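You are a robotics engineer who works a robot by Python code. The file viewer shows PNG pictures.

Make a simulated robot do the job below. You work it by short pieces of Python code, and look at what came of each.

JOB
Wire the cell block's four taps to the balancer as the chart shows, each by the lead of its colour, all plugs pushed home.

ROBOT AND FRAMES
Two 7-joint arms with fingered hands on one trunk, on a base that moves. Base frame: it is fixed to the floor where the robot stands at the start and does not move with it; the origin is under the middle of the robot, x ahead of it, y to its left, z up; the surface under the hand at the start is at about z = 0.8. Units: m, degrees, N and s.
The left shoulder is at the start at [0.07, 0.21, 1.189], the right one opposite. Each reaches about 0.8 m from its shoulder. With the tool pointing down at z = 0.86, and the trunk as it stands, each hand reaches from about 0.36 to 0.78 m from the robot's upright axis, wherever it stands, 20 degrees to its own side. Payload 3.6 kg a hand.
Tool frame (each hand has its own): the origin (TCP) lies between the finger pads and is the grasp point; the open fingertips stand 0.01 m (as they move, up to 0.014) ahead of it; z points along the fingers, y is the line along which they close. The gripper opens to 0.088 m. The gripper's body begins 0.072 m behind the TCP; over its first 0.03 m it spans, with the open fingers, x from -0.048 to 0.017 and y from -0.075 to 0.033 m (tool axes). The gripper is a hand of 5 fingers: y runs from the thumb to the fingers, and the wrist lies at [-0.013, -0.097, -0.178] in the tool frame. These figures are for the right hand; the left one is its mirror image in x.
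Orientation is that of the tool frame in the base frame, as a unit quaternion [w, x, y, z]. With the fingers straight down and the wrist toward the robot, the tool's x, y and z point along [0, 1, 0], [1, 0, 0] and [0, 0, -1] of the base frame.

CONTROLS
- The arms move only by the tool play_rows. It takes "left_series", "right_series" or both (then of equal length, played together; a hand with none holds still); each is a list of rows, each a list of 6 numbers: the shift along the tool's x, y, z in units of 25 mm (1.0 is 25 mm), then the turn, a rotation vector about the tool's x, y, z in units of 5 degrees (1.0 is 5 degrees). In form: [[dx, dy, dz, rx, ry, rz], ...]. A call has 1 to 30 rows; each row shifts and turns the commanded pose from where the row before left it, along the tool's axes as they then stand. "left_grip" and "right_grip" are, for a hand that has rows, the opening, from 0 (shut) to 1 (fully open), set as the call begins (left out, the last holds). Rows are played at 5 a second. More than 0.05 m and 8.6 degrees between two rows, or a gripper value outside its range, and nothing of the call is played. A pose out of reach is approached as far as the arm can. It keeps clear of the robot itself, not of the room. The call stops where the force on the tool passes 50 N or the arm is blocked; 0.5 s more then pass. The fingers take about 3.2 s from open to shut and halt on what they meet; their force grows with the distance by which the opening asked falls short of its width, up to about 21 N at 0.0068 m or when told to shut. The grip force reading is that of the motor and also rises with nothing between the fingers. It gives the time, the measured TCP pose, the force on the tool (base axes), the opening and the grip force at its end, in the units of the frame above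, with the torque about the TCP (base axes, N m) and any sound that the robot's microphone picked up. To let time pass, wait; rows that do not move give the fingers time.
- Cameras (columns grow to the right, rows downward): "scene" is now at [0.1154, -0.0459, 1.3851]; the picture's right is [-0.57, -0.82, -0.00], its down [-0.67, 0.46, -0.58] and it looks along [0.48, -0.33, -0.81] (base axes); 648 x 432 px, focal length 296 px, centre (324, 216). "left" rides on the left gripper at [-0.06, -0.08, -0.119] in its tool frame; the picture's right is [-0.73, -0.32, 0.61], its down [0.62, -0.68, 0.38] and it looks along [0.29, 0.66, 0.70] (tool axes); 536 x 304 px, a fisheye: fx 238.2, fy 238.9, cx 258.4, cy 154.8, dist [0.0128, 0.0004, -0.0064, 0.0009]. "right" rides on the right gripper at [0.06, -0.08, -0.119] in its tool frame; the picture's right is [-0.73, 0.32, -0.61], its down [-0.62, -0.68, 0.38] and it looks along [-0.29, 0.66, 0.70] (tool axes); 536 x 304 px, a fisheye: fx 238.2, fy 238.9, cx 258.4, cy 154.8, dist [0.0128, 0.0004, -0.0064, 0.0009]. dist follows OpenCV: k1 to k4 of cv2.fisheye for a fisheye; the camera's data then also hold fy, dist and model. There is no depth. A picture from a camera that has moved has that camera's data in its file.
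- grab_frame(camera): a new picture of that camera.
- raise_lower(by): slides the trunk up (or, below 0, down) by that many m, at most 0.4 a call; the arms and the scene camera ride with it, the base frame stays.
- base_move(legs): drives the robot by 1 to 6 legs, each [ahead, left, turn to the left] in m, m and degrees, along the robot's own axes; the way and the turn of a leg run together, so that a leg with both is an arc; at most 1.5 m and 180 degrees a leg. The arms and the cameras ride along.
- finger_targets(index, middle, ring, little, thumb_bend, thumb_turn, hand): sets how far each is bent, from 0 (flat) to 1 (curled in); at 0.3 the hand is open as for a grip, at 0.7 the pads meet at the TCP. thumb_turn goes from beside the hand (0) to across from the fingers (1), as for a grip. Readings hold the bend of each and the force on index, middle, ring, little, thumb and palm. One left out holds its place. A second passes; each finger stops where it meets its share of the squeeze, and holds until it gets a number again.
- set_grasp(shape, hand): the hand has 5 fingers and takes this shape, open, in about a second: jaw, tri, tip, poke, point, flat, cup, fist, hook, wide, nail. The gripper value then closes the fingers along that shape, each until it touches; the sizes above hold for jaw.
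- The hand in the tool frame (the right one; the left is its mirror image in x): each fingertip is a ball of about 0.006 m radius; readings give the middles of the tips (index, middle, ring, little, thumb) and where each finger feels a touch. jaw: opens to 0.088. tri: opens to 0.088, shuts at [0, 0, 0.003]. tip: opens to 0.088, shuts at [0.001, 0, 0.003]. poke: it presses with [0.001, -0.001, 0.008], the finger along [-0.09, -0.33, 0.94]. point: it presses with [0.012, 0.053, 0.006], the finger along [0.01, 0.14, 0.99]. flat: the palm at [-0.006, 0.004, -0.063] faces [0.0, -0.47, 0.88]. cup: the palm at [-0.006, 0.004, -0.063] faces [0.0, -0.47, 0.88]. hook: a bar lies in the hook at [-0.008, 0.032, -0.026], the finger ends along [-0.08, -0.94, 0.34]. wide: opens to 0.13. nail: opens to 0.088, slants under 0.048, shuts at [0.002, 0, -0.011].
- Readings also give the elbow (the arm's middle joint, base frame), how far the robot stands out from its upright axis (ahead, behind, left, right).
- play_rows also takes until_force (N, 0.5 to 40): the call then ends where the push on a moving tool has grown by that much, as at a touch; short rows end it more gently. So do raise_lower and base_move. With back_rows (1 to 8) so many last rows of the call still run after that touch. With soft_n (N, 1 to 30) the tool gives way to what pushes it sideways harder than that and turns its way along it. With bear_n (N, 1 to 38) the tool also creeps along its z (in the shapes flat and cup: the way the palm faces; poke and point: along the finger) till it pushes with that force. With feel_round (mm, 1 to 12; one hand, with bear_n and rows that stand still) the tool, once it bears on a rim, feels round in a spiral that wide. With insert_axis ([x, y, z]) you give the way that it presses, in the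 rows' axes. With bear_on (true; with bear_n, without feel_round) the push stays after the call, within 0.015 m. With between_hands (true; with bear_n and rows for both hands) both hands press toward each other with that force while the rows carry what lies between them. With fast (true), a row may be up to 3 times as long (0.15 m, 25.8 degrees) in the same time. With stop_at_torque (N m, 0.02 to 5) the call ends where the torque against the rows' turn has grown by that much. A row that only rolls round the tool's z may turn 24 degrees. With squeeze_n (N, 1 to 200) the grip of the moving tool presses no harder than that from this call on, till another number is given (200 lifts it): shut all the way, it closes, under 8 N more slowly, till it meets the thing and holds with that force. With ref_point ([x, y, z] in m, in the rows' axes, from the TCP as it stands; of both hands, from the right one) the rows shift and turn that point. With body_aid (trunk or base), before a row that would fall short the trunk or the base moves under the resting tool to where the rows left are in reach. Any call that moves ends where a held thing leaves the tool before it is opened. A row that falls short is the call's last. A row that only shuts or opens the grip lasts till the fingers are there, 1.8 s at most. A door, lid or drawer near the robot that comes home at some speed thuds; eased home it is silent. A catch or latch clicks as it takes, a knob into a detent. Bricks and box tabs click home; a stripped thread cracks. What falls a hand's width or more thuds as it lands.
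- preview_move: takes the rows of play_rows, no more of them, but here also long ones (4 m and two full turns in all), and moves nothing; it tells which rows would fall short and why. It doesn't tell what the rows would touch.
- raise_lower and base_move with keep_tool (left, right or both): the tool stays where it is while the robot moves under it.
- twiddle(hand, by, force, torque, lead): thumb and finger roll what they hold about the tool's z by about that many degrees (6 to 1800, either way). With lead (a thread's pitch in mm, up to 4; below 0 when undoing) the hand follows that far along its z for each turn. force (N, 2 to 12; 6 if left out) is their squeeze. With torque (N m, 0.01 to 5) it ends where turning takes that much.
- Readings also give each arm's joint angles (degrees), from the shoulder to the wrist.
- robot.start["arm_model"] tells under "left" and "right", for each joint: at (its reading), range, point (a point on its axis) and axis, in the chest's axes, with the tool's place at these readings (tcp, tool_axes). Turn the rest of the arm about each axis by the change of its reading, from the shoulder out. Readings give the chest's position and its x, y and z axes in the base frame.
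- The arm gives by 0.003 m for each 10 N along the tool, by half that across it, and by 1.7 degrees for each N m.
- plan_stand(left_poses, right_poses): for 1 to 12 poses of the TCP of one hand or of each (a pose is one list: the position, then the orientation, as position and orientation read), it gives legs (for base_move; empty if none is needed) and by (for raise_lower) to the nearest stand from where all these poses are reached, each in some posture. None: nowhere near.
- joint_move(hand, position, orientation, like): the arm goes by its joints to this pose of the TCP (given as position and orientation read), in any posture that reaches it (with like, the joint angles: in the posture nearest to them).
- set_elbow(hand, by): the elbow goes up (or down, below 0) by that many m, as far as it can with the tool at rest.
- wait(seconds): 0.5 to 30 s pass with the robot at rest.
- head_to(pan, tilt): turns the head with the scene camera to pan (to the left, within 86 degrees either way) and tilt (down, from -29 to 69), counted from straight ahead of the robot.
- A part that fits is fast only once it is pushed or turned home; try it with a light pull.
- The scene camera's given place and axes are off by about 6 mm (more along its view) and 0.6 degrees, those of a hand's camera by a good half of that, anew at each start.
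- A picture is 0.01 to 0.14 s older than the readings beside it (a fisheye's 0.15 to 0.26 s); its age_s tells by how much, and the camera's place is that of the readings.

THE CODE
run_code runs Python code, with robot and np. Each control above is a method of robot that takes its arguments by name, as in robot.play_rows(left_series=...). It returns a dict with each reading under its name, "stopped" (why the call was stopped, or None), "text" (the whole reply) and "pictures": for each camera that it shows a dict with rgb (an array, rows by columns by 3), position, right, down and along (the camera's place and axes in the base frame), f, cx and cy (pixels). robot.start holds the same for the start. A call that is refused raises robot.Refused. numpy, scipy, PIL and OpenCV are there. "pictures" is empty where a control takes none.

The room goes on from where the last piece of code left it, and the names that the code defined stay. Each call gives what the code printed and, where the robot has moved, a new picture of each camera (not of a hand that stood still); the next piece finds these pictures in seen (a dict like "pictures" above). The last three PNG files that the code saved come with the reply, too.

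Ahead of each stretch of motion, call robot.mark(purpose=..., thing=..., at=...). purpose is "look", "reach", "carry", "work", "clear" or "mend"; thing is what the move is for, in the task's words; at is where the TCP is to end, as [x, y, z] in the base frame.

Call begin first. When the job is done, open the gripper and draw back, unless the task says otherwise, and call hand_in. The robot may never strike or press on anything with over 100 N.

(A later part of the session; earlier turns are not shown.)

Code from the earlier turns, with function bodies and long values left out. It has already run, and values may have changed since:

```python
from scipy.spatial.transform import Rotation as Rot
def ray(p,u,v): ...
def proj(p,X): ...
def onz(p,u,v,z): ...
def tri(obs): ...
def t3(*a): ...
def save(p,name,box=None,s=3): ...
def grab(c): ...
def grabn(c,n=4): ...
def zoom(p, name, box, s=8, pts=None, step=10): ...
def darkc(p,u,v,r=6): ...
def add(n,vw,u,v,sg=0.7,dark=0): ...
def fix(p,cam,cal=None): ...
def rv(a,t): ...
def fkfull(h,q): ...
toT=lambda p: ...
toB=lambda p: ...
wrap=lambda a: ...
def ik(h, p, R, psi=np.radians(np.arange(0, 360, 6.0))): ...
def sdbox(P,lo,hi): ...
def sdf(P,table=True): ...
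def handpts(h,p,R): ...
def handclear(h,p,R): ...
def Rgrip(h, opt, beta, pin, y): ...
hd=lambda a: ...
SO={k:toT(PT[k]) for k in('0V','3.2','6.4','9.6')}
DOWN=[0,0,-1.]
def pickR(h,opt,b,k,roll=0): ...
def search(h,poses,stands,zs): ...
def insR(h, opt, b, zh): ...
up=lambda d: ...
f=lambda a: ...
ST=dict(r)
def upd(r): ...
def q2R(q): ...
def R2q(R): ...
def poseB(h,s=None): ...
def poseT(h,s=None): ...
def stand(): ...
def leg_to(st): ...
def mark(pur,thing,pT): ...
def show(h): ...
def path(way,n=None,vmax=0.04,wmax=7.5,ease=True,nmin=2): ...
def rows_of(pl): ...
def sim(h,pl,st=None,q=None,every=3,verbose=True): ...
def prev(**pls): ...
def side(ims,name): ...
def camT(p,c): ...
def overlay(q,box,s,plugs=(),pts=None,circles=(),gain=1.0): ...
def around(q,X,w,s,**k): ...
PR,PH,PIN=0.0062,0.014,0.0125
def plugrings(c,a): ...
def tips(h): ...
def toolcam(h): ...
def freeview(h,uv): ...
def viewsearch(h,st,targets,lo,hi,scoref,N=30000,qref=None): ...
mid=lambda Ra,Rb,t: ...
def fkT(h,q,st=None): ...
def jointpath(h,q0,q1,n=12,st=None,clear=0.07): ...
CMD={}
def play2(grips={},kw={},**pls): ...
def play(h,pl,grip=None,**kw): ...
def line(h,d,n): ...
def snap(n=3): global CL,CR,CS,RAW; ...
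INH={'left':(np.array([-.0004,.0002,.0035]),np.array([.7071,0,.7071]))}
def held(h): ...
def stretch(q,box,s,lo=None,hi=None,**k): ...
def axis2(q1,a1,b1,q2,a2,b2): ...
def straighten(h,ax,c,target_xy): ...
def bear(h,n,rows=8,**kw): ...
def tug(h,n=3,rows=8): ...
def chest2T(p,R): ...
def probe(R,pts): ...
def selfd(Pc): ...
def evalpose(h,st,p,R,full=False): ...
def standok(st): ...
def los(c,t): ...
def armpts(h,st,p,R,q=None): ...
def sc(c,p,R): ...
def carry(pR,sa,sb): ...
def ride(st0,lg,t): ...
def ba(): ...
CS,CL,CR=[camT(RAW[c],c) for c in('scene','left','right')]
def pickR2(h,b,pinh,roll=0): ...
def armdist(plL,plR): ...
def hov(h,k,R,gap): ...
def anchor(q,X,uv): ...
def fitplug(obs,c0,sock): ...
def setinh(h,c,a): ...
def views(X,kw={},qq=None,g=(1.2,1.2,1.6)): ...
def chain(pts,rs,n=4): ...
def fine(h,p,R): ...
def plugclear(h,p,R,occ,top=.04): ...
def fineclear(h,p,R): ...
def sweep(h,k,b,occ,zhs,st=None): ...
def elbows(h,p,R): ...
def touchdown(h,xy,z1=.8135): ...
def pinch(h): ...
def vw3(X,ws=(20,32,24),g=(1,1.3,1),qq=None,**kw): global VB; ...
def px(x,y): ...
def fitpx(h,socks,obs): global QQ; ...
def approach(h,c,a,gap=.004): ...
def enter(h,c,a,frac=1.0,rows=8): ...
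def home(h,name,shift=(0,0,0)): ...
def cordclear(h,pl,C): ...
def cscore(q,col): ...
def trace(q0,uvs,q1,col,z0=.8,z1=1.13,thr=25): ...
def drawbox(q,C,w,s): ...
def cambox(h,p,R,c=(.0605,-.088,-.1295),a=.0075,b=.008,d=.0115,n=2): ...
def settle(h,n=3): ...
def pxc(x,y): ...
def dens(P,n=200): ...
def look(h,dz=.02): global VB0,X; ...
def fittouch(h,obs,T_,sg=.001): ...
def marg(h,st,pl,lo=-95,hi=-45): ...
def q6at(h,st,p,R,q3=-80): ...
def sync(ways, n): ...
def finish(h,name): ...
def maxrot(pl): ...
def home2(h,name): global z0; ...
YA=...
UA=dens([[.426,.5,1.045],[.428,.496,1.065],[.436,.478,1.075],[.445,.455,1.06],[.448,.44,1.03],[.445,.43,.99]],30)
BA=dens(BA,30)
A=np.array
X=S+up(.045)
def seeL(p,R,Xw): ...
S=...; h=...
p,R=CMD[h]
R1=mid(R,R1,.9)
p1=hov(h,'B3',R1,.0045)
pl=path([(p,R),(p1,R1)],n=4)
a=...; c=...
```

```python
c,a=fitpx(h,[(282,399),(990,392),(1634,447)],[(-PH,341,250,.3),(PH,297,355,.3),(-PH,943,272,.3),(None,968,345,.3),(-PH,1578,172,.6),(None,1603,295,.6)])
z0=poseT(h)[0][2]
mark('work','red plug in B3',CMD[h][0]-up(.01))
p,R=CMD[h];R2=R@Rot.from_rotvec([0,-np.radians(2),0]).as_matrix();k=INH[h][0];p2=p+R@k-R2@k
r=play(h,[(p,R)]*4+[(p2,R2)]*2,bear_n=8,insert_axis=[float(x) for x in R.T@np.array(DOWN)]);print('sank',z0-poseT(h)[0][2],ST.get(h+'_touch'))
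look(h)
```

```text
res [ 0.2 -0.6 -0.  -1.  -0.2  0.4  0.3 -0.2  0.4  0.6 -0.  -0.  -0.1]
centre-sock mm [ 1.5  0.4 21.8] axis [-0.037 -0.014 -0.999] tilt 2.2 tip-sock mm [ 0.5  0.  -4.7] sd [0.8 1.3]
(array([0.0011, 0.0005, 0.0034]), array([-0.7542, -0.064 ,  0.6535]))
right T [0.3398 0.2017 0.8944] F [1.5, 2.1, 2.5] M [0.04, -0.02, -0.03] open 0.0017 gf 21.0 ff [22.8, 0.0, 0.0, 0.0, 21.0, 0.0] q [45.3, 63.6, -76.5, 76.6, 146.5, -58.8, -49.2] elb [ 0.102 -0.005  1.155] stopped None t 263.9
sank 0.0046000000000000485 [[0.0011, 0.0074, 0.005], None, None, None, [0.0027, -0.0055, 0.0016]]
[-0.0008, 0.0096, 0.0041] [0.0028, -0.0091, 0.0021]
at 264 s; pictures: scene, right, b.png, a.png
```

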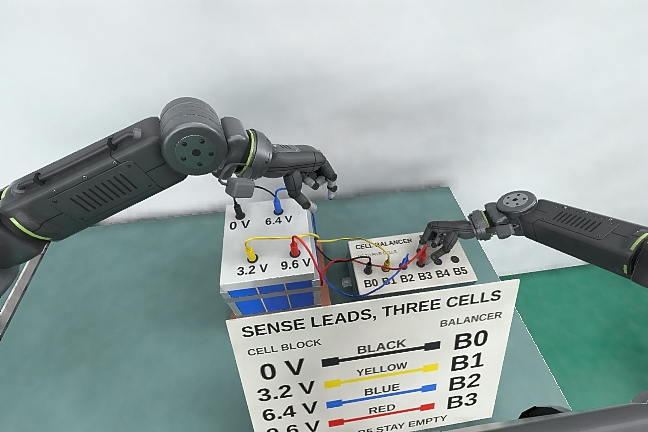

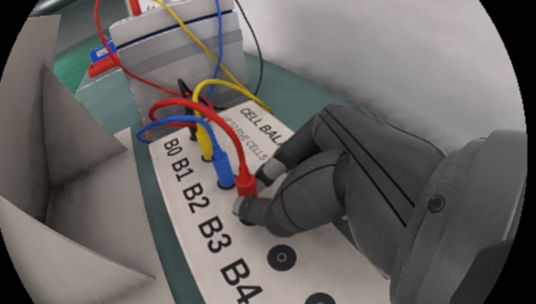

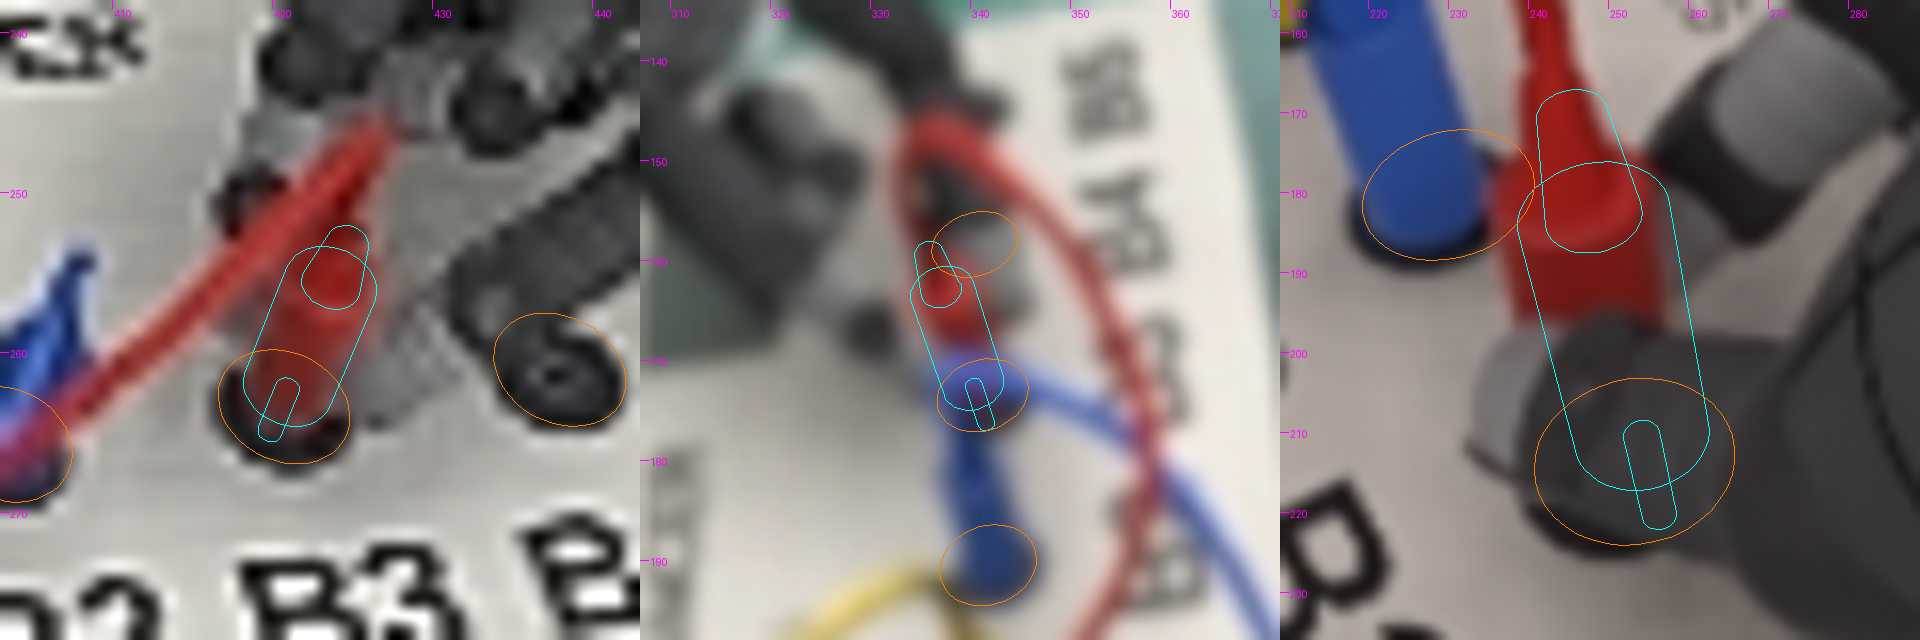

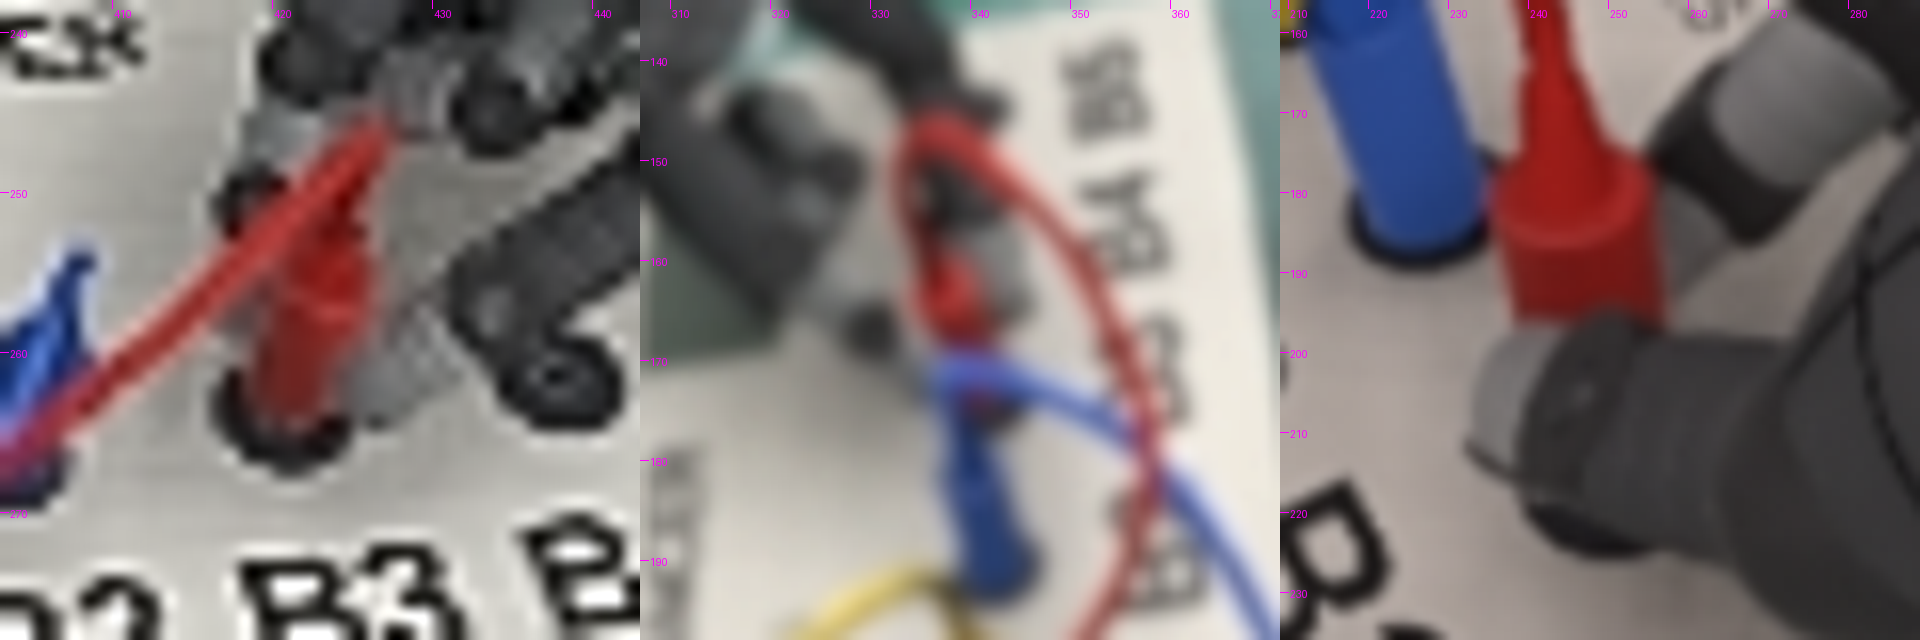

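```python
print(finish(h,'red plug in B3'));look(h)
```

```text
right T [0.3386 0.2009 0.8875] F [0.0, 0.1, 9.7] M [0.1, 0.0, -0.04] open 0.0021 gf 21.2 ff [23.3, 0.0, 0.0, 0.1, 23.7, 0.0] q [44.6, 62.5, -76.2, 74.8, 146.6, -59.2, -50.2] elb [ 0.102 -0.002  1.152] stopped None t 266.2
['heard: snap']
sank 0.0115
right T [0.3363 0.2013 0.8919] F [-2.9, 3.3, -2.1] M [0.0, 0.04, 0.01] open 0.0016 gf 20.9 ff [21.7, 0.0, 0.1, 0.1, 22.0, 0.0] q [44.7, 63.3, -76.1, 76.3, 145.9, -58.7, -49.3] elb [ 0.104 -0.001  1.154] stopped None t 267.8
net 0.0071
True
[0.0013, 0.0086, 0.0046] [-0.0021, -0.0106, 0.0021]
at 268 s; pictures: scene, right, b.png, a.png
```

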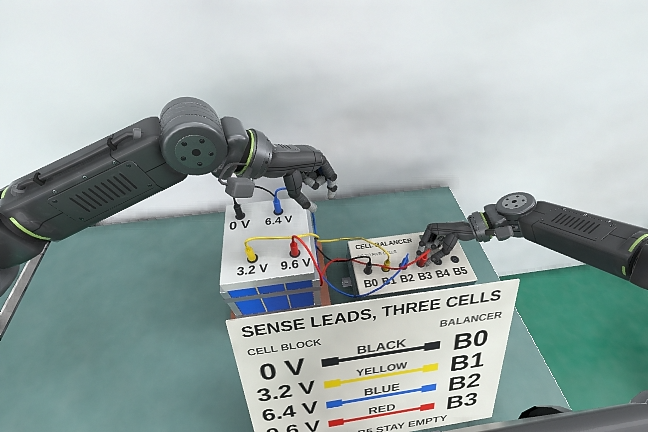

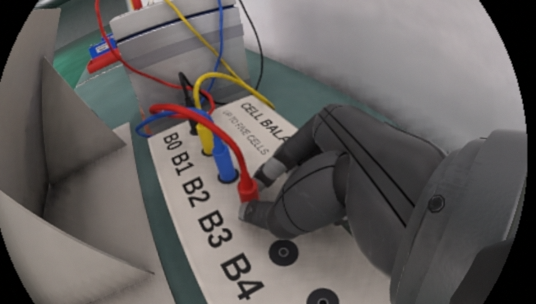

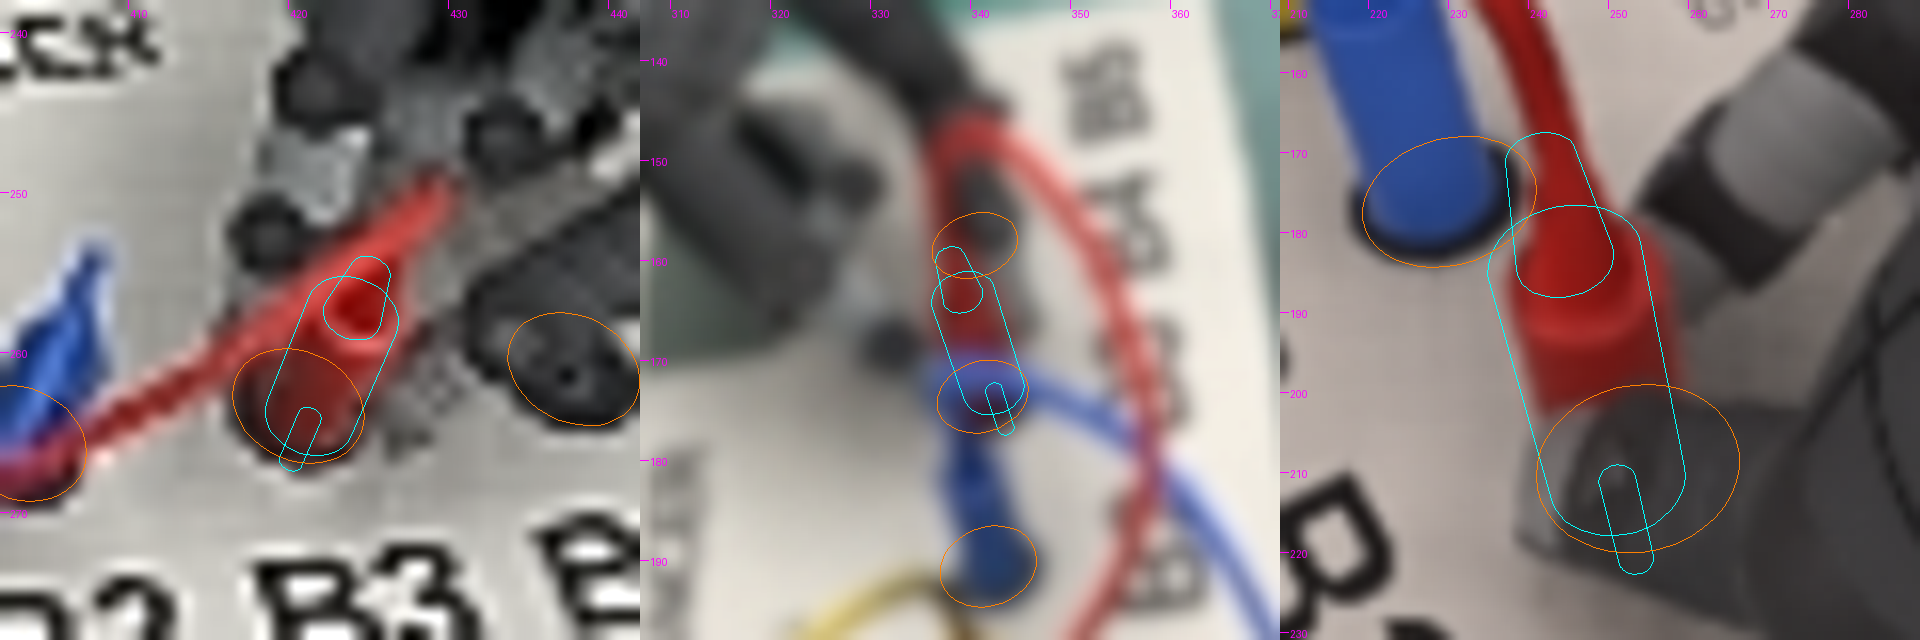

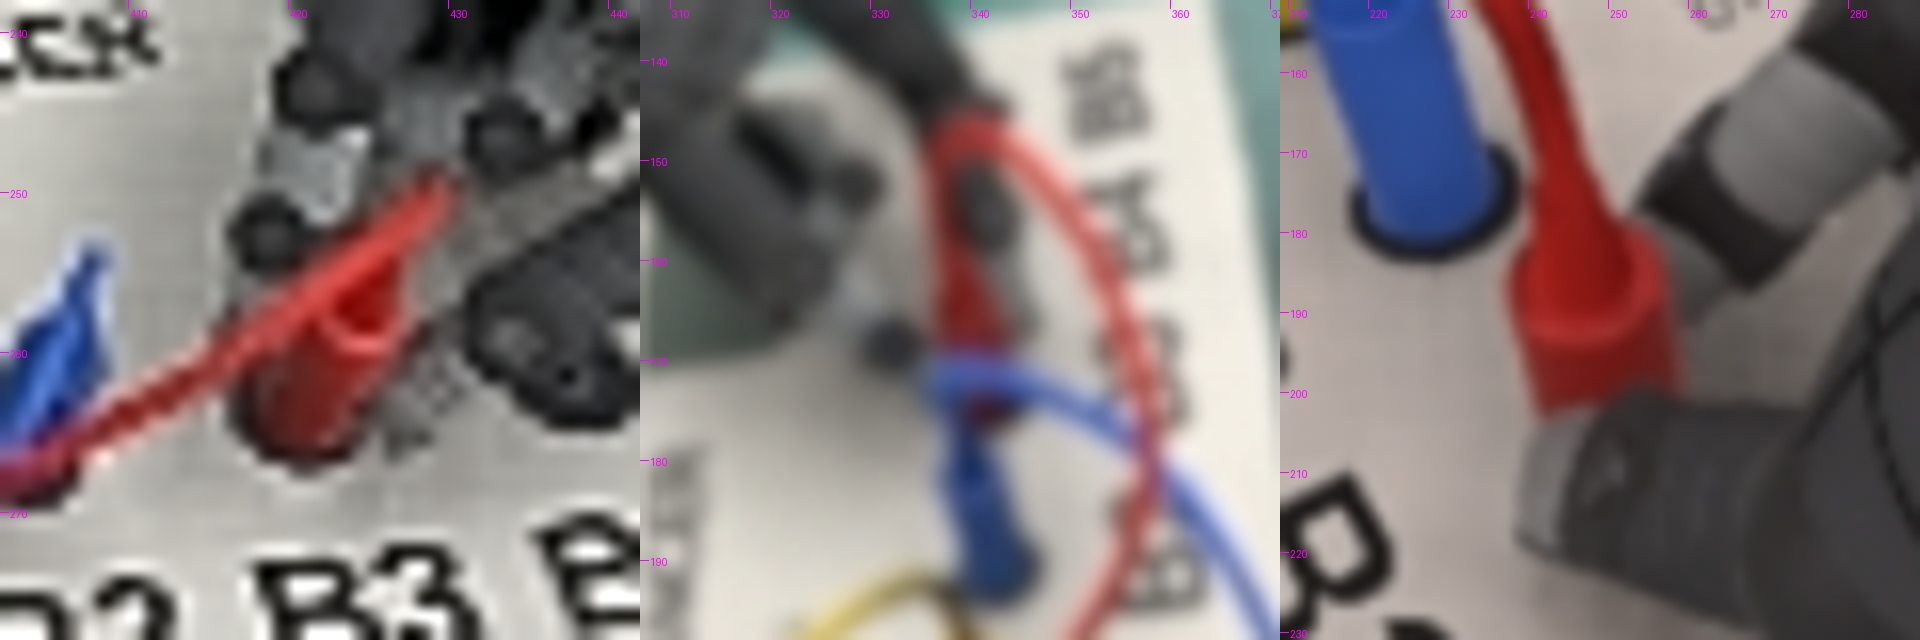

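```python
pR,RR=CMD['right'];pL,RL=CMD['left'];fwR=hd(np.degrees(np.arctan2(RR[1,2],RR[0,2])))
eR=A([.41,.11,.99]);eL=A([.40,.60,1.17])
plaL,plaR=sync([[(0,pL,RL),(.3,pL+[.008,.025,.035],RL),(1,eL,RL)],[(0,pR,RR),(.3,pR-fwR*.03+up(.025),RR),(1,eR,RR)]],12)
sim('left',plaL,every=4);sim('right',plaR,every=4);print(cordclear('left',plaL,np.vstack([BA,UA,YA])))
if prev(left=plaL,right=plaR):
    mark('clear','red plug in B3',eR)
    play('right',[CMD['right']]*5,grip=.27)
    if ST['right_opening']>.018:
        play2({'left':.6,'right':.45},left=plaL,right=plaR)
snap(8)
overlay(CS,(210,170,490,320),6).save('a.png')
P8=[(SO[k]+up(PH),np.array(DOWN,float)) for k in ['0V','3.2','6.4','9.6','B0','B1','B2','B3']]
overlay(CR,(40,0,300,260),5,plugs=P8).save('b.png')
overlay(CL,(200,80,440,304),5,plugs=P8).save('c.png')
```

```text
0 [0.35  0.42  1.112] [ 71.  35. -70. 113.  84. -52.  15.] elb [0.24 0.85 1.18] arm 0.170 self 0.119 hand 0.114 jm 29 dq 1
4 [0.357 0.442 1.146] [ 74.  37. -67. 113.  91. -55.  12.] elb [0.23 0.86 1.2 ] arm 0.202 self 0.124 hand 0.147 jm 26 dq 3
8 [0.379 0.522 1.166] [ 74.  48. -62. 109. 104. -60.  -2.] elb [0.2  0.91 1.21] arm 0.237 self 0.139 hand 0.167 jm 21 dq 5
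12 [0.4  0.6  1.17] [ 73.  55. -59. 103. 115. -65. -16.] elb [0.16 0.93 1.22] arm 0.225 self 0.149 hand 0.165 jm 16 dq 2
0 [0.336 0.201 0.892] [ 46.  63. -78.  76. 147. -59. -50.] elb [ 0.09 -0.02  1.16] arm 0.098 self 0.154 hand -0.001 jm 17 dq 2
4 [0.353 0.18  0.915] [ 51.  63. -80.  72. 148. -63. -49.] elb [ 0.1  -0.02  1.17] arm 0.114 self 0.154 hand 0.022 jm 16 dq 2
8 [0.386 0.139 0.959] [ 62.  62. -86.  60. 151. -74. -49.] elb [ 0.12 -0.01  1.19] arm 0.140 self 0.152 hand 0.067 jm 7 dq 3
12 unreachable [0.41 0.11 0.99]
[0.069, 0.071, 0.077, 0.083, 0.088, 0.088, 0.088, 0.089, 0.093, 0.09, 0.089, 0.087, 0.087]
every row is in reach
right T [0.3364 0.2009 0.8919] F [-0.4, 0.4, -0.3] M [-0.01, 0.01, -0.02] open 0.0253 gf 0.1 ff [0.0, 0.0, 0.0, 0.0, 0.1, 0.1] q [44.6, 63.4, -76.1, 76.3, 145.9, -58.8, -49.3] elb [ 0.102 -0.004  1.152] stopped None t 270.2
left T [0.4    0.6008 1.1717] F [0.5, 0.5, -0.4] M [-0.03, -0.02, 0.01] open 0.0509 gf 0.1 ff [0.0, 0.0, 0.0, 0.1, 0.1, 0.0] q [71.8, 55.5, -57.3, 103.3, 114.2, -66.0, -16.0] elb [0.171 0.919 1.221] stopped None t 273.3
right T [0.4119 0.1123 0.9913] F [-0.2, -0.1, -0.1] M [0.01, 0.0, 0.01] open 0.0385 gf 0.1 ff [0.0, 0.1, 0.1, 0.0, 0.1, 0.0] q [77.8, 57.1, -107.4, 48.8, 163.5, -80.8, -53.7] elb [0.166 0.016 1.217] stopped None t 273.3
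at 273 s; pictures: scene, right, left, a.png, b.png, c.png
```

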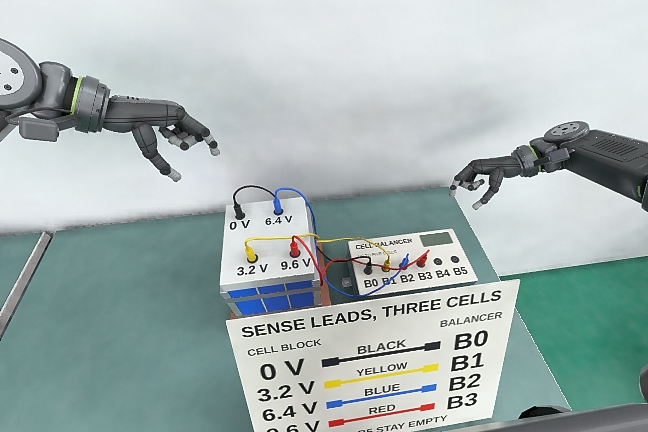

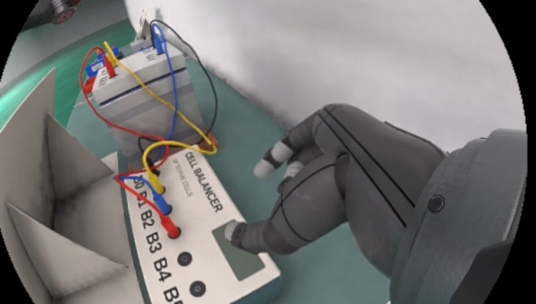

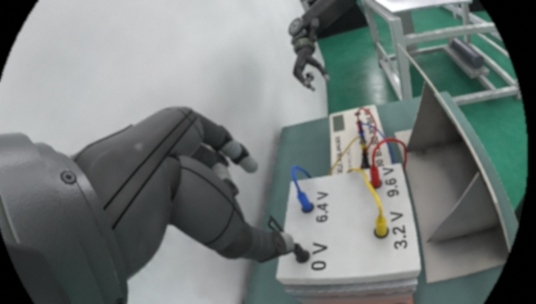

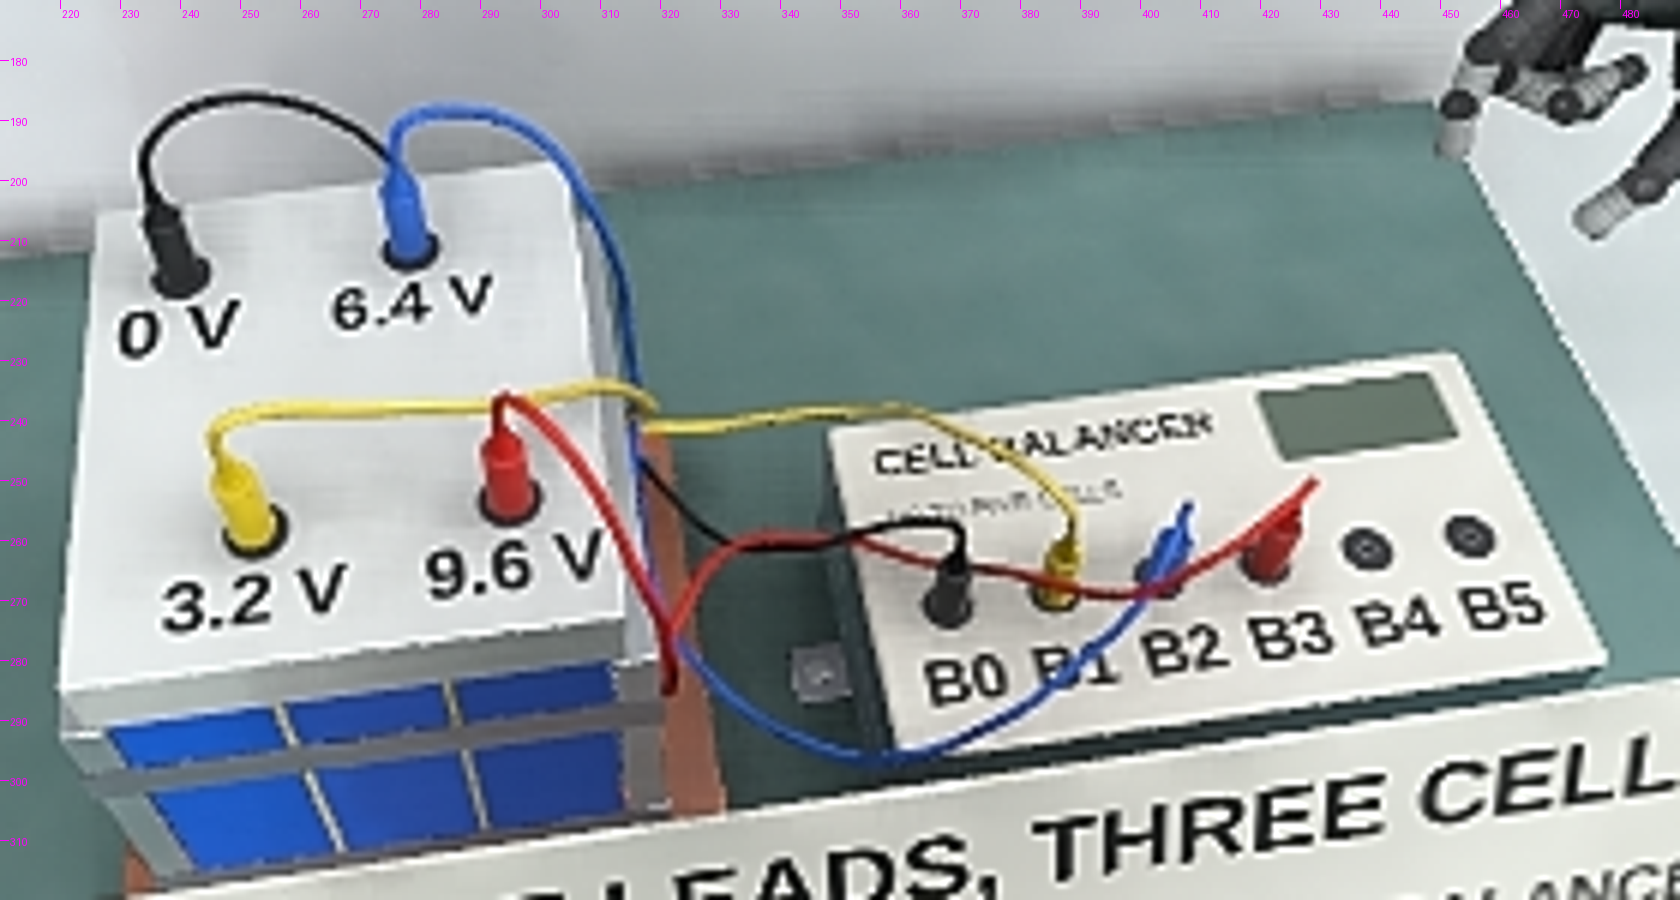

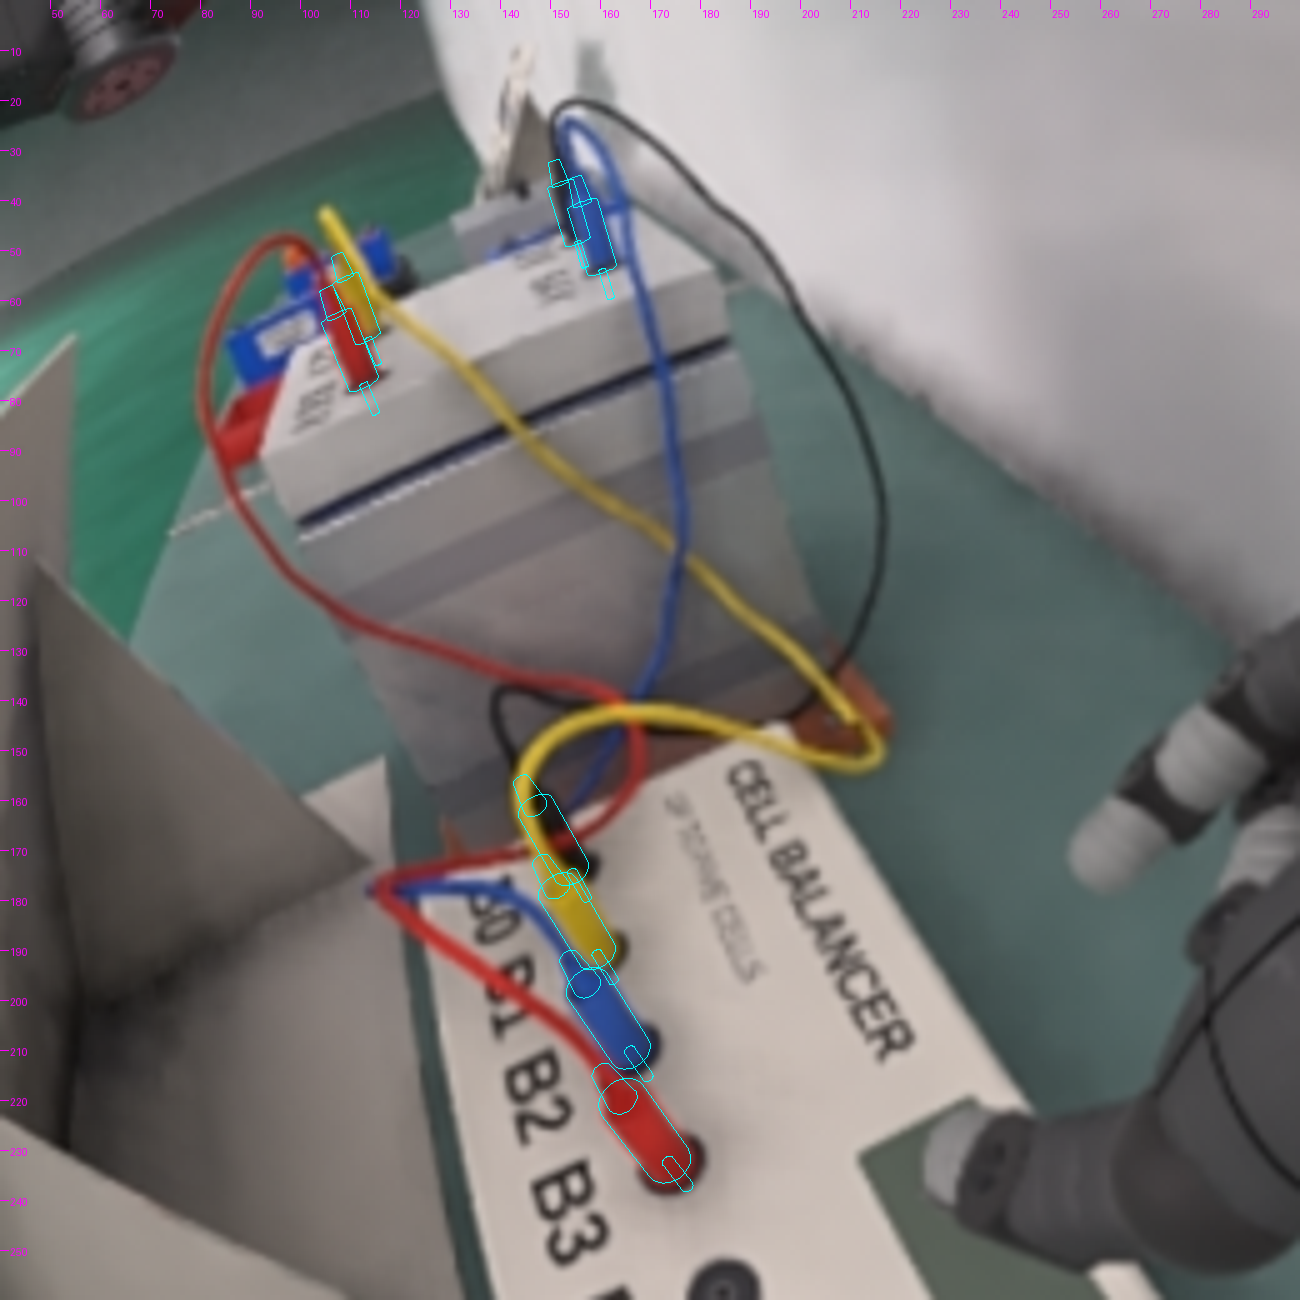

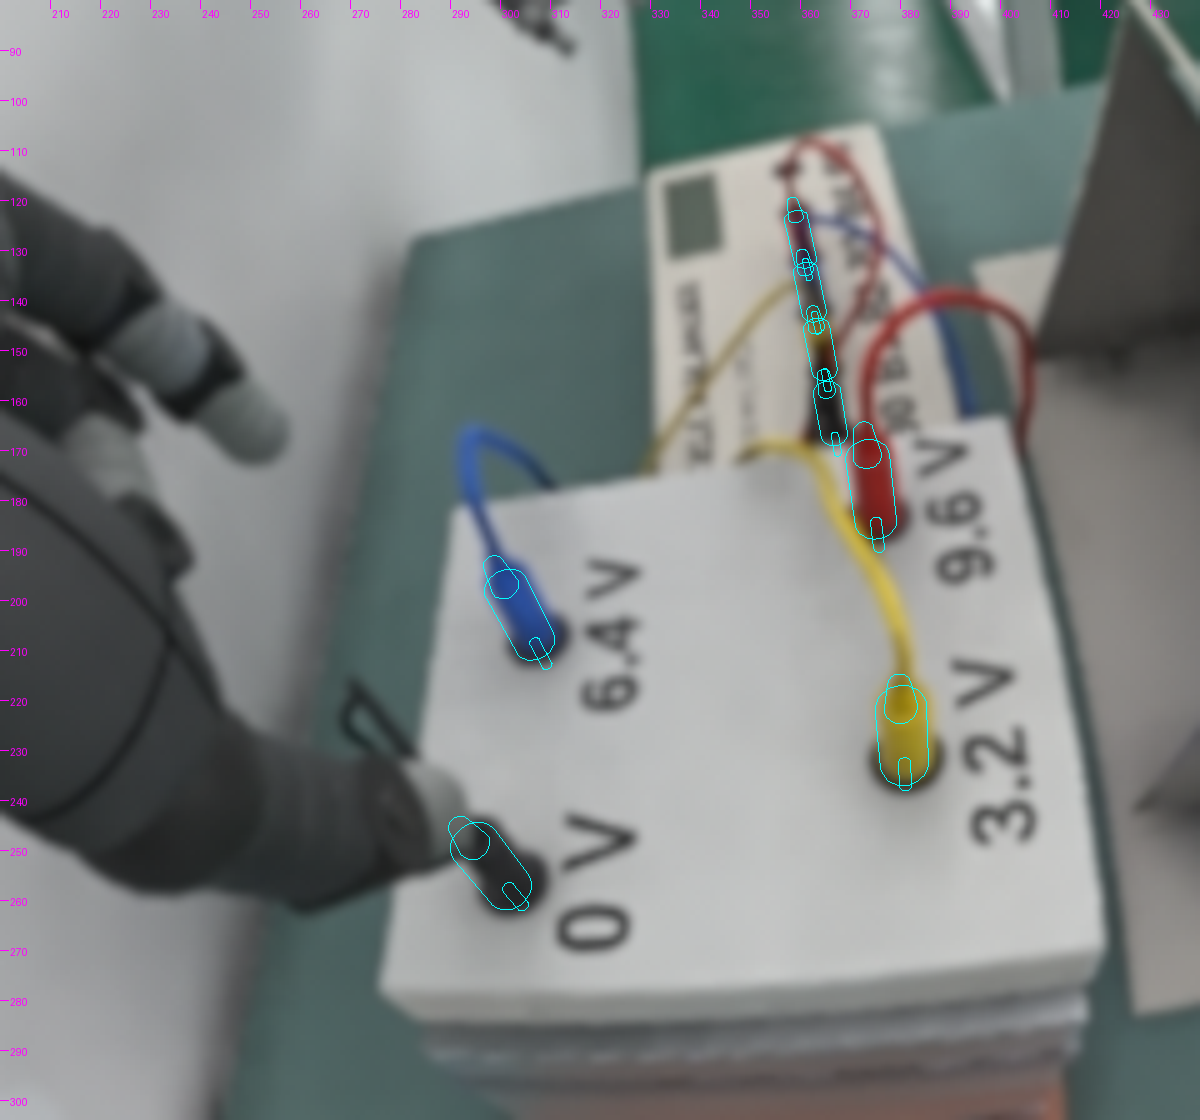

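Request:
hand_in()

```text
Handed in.
```

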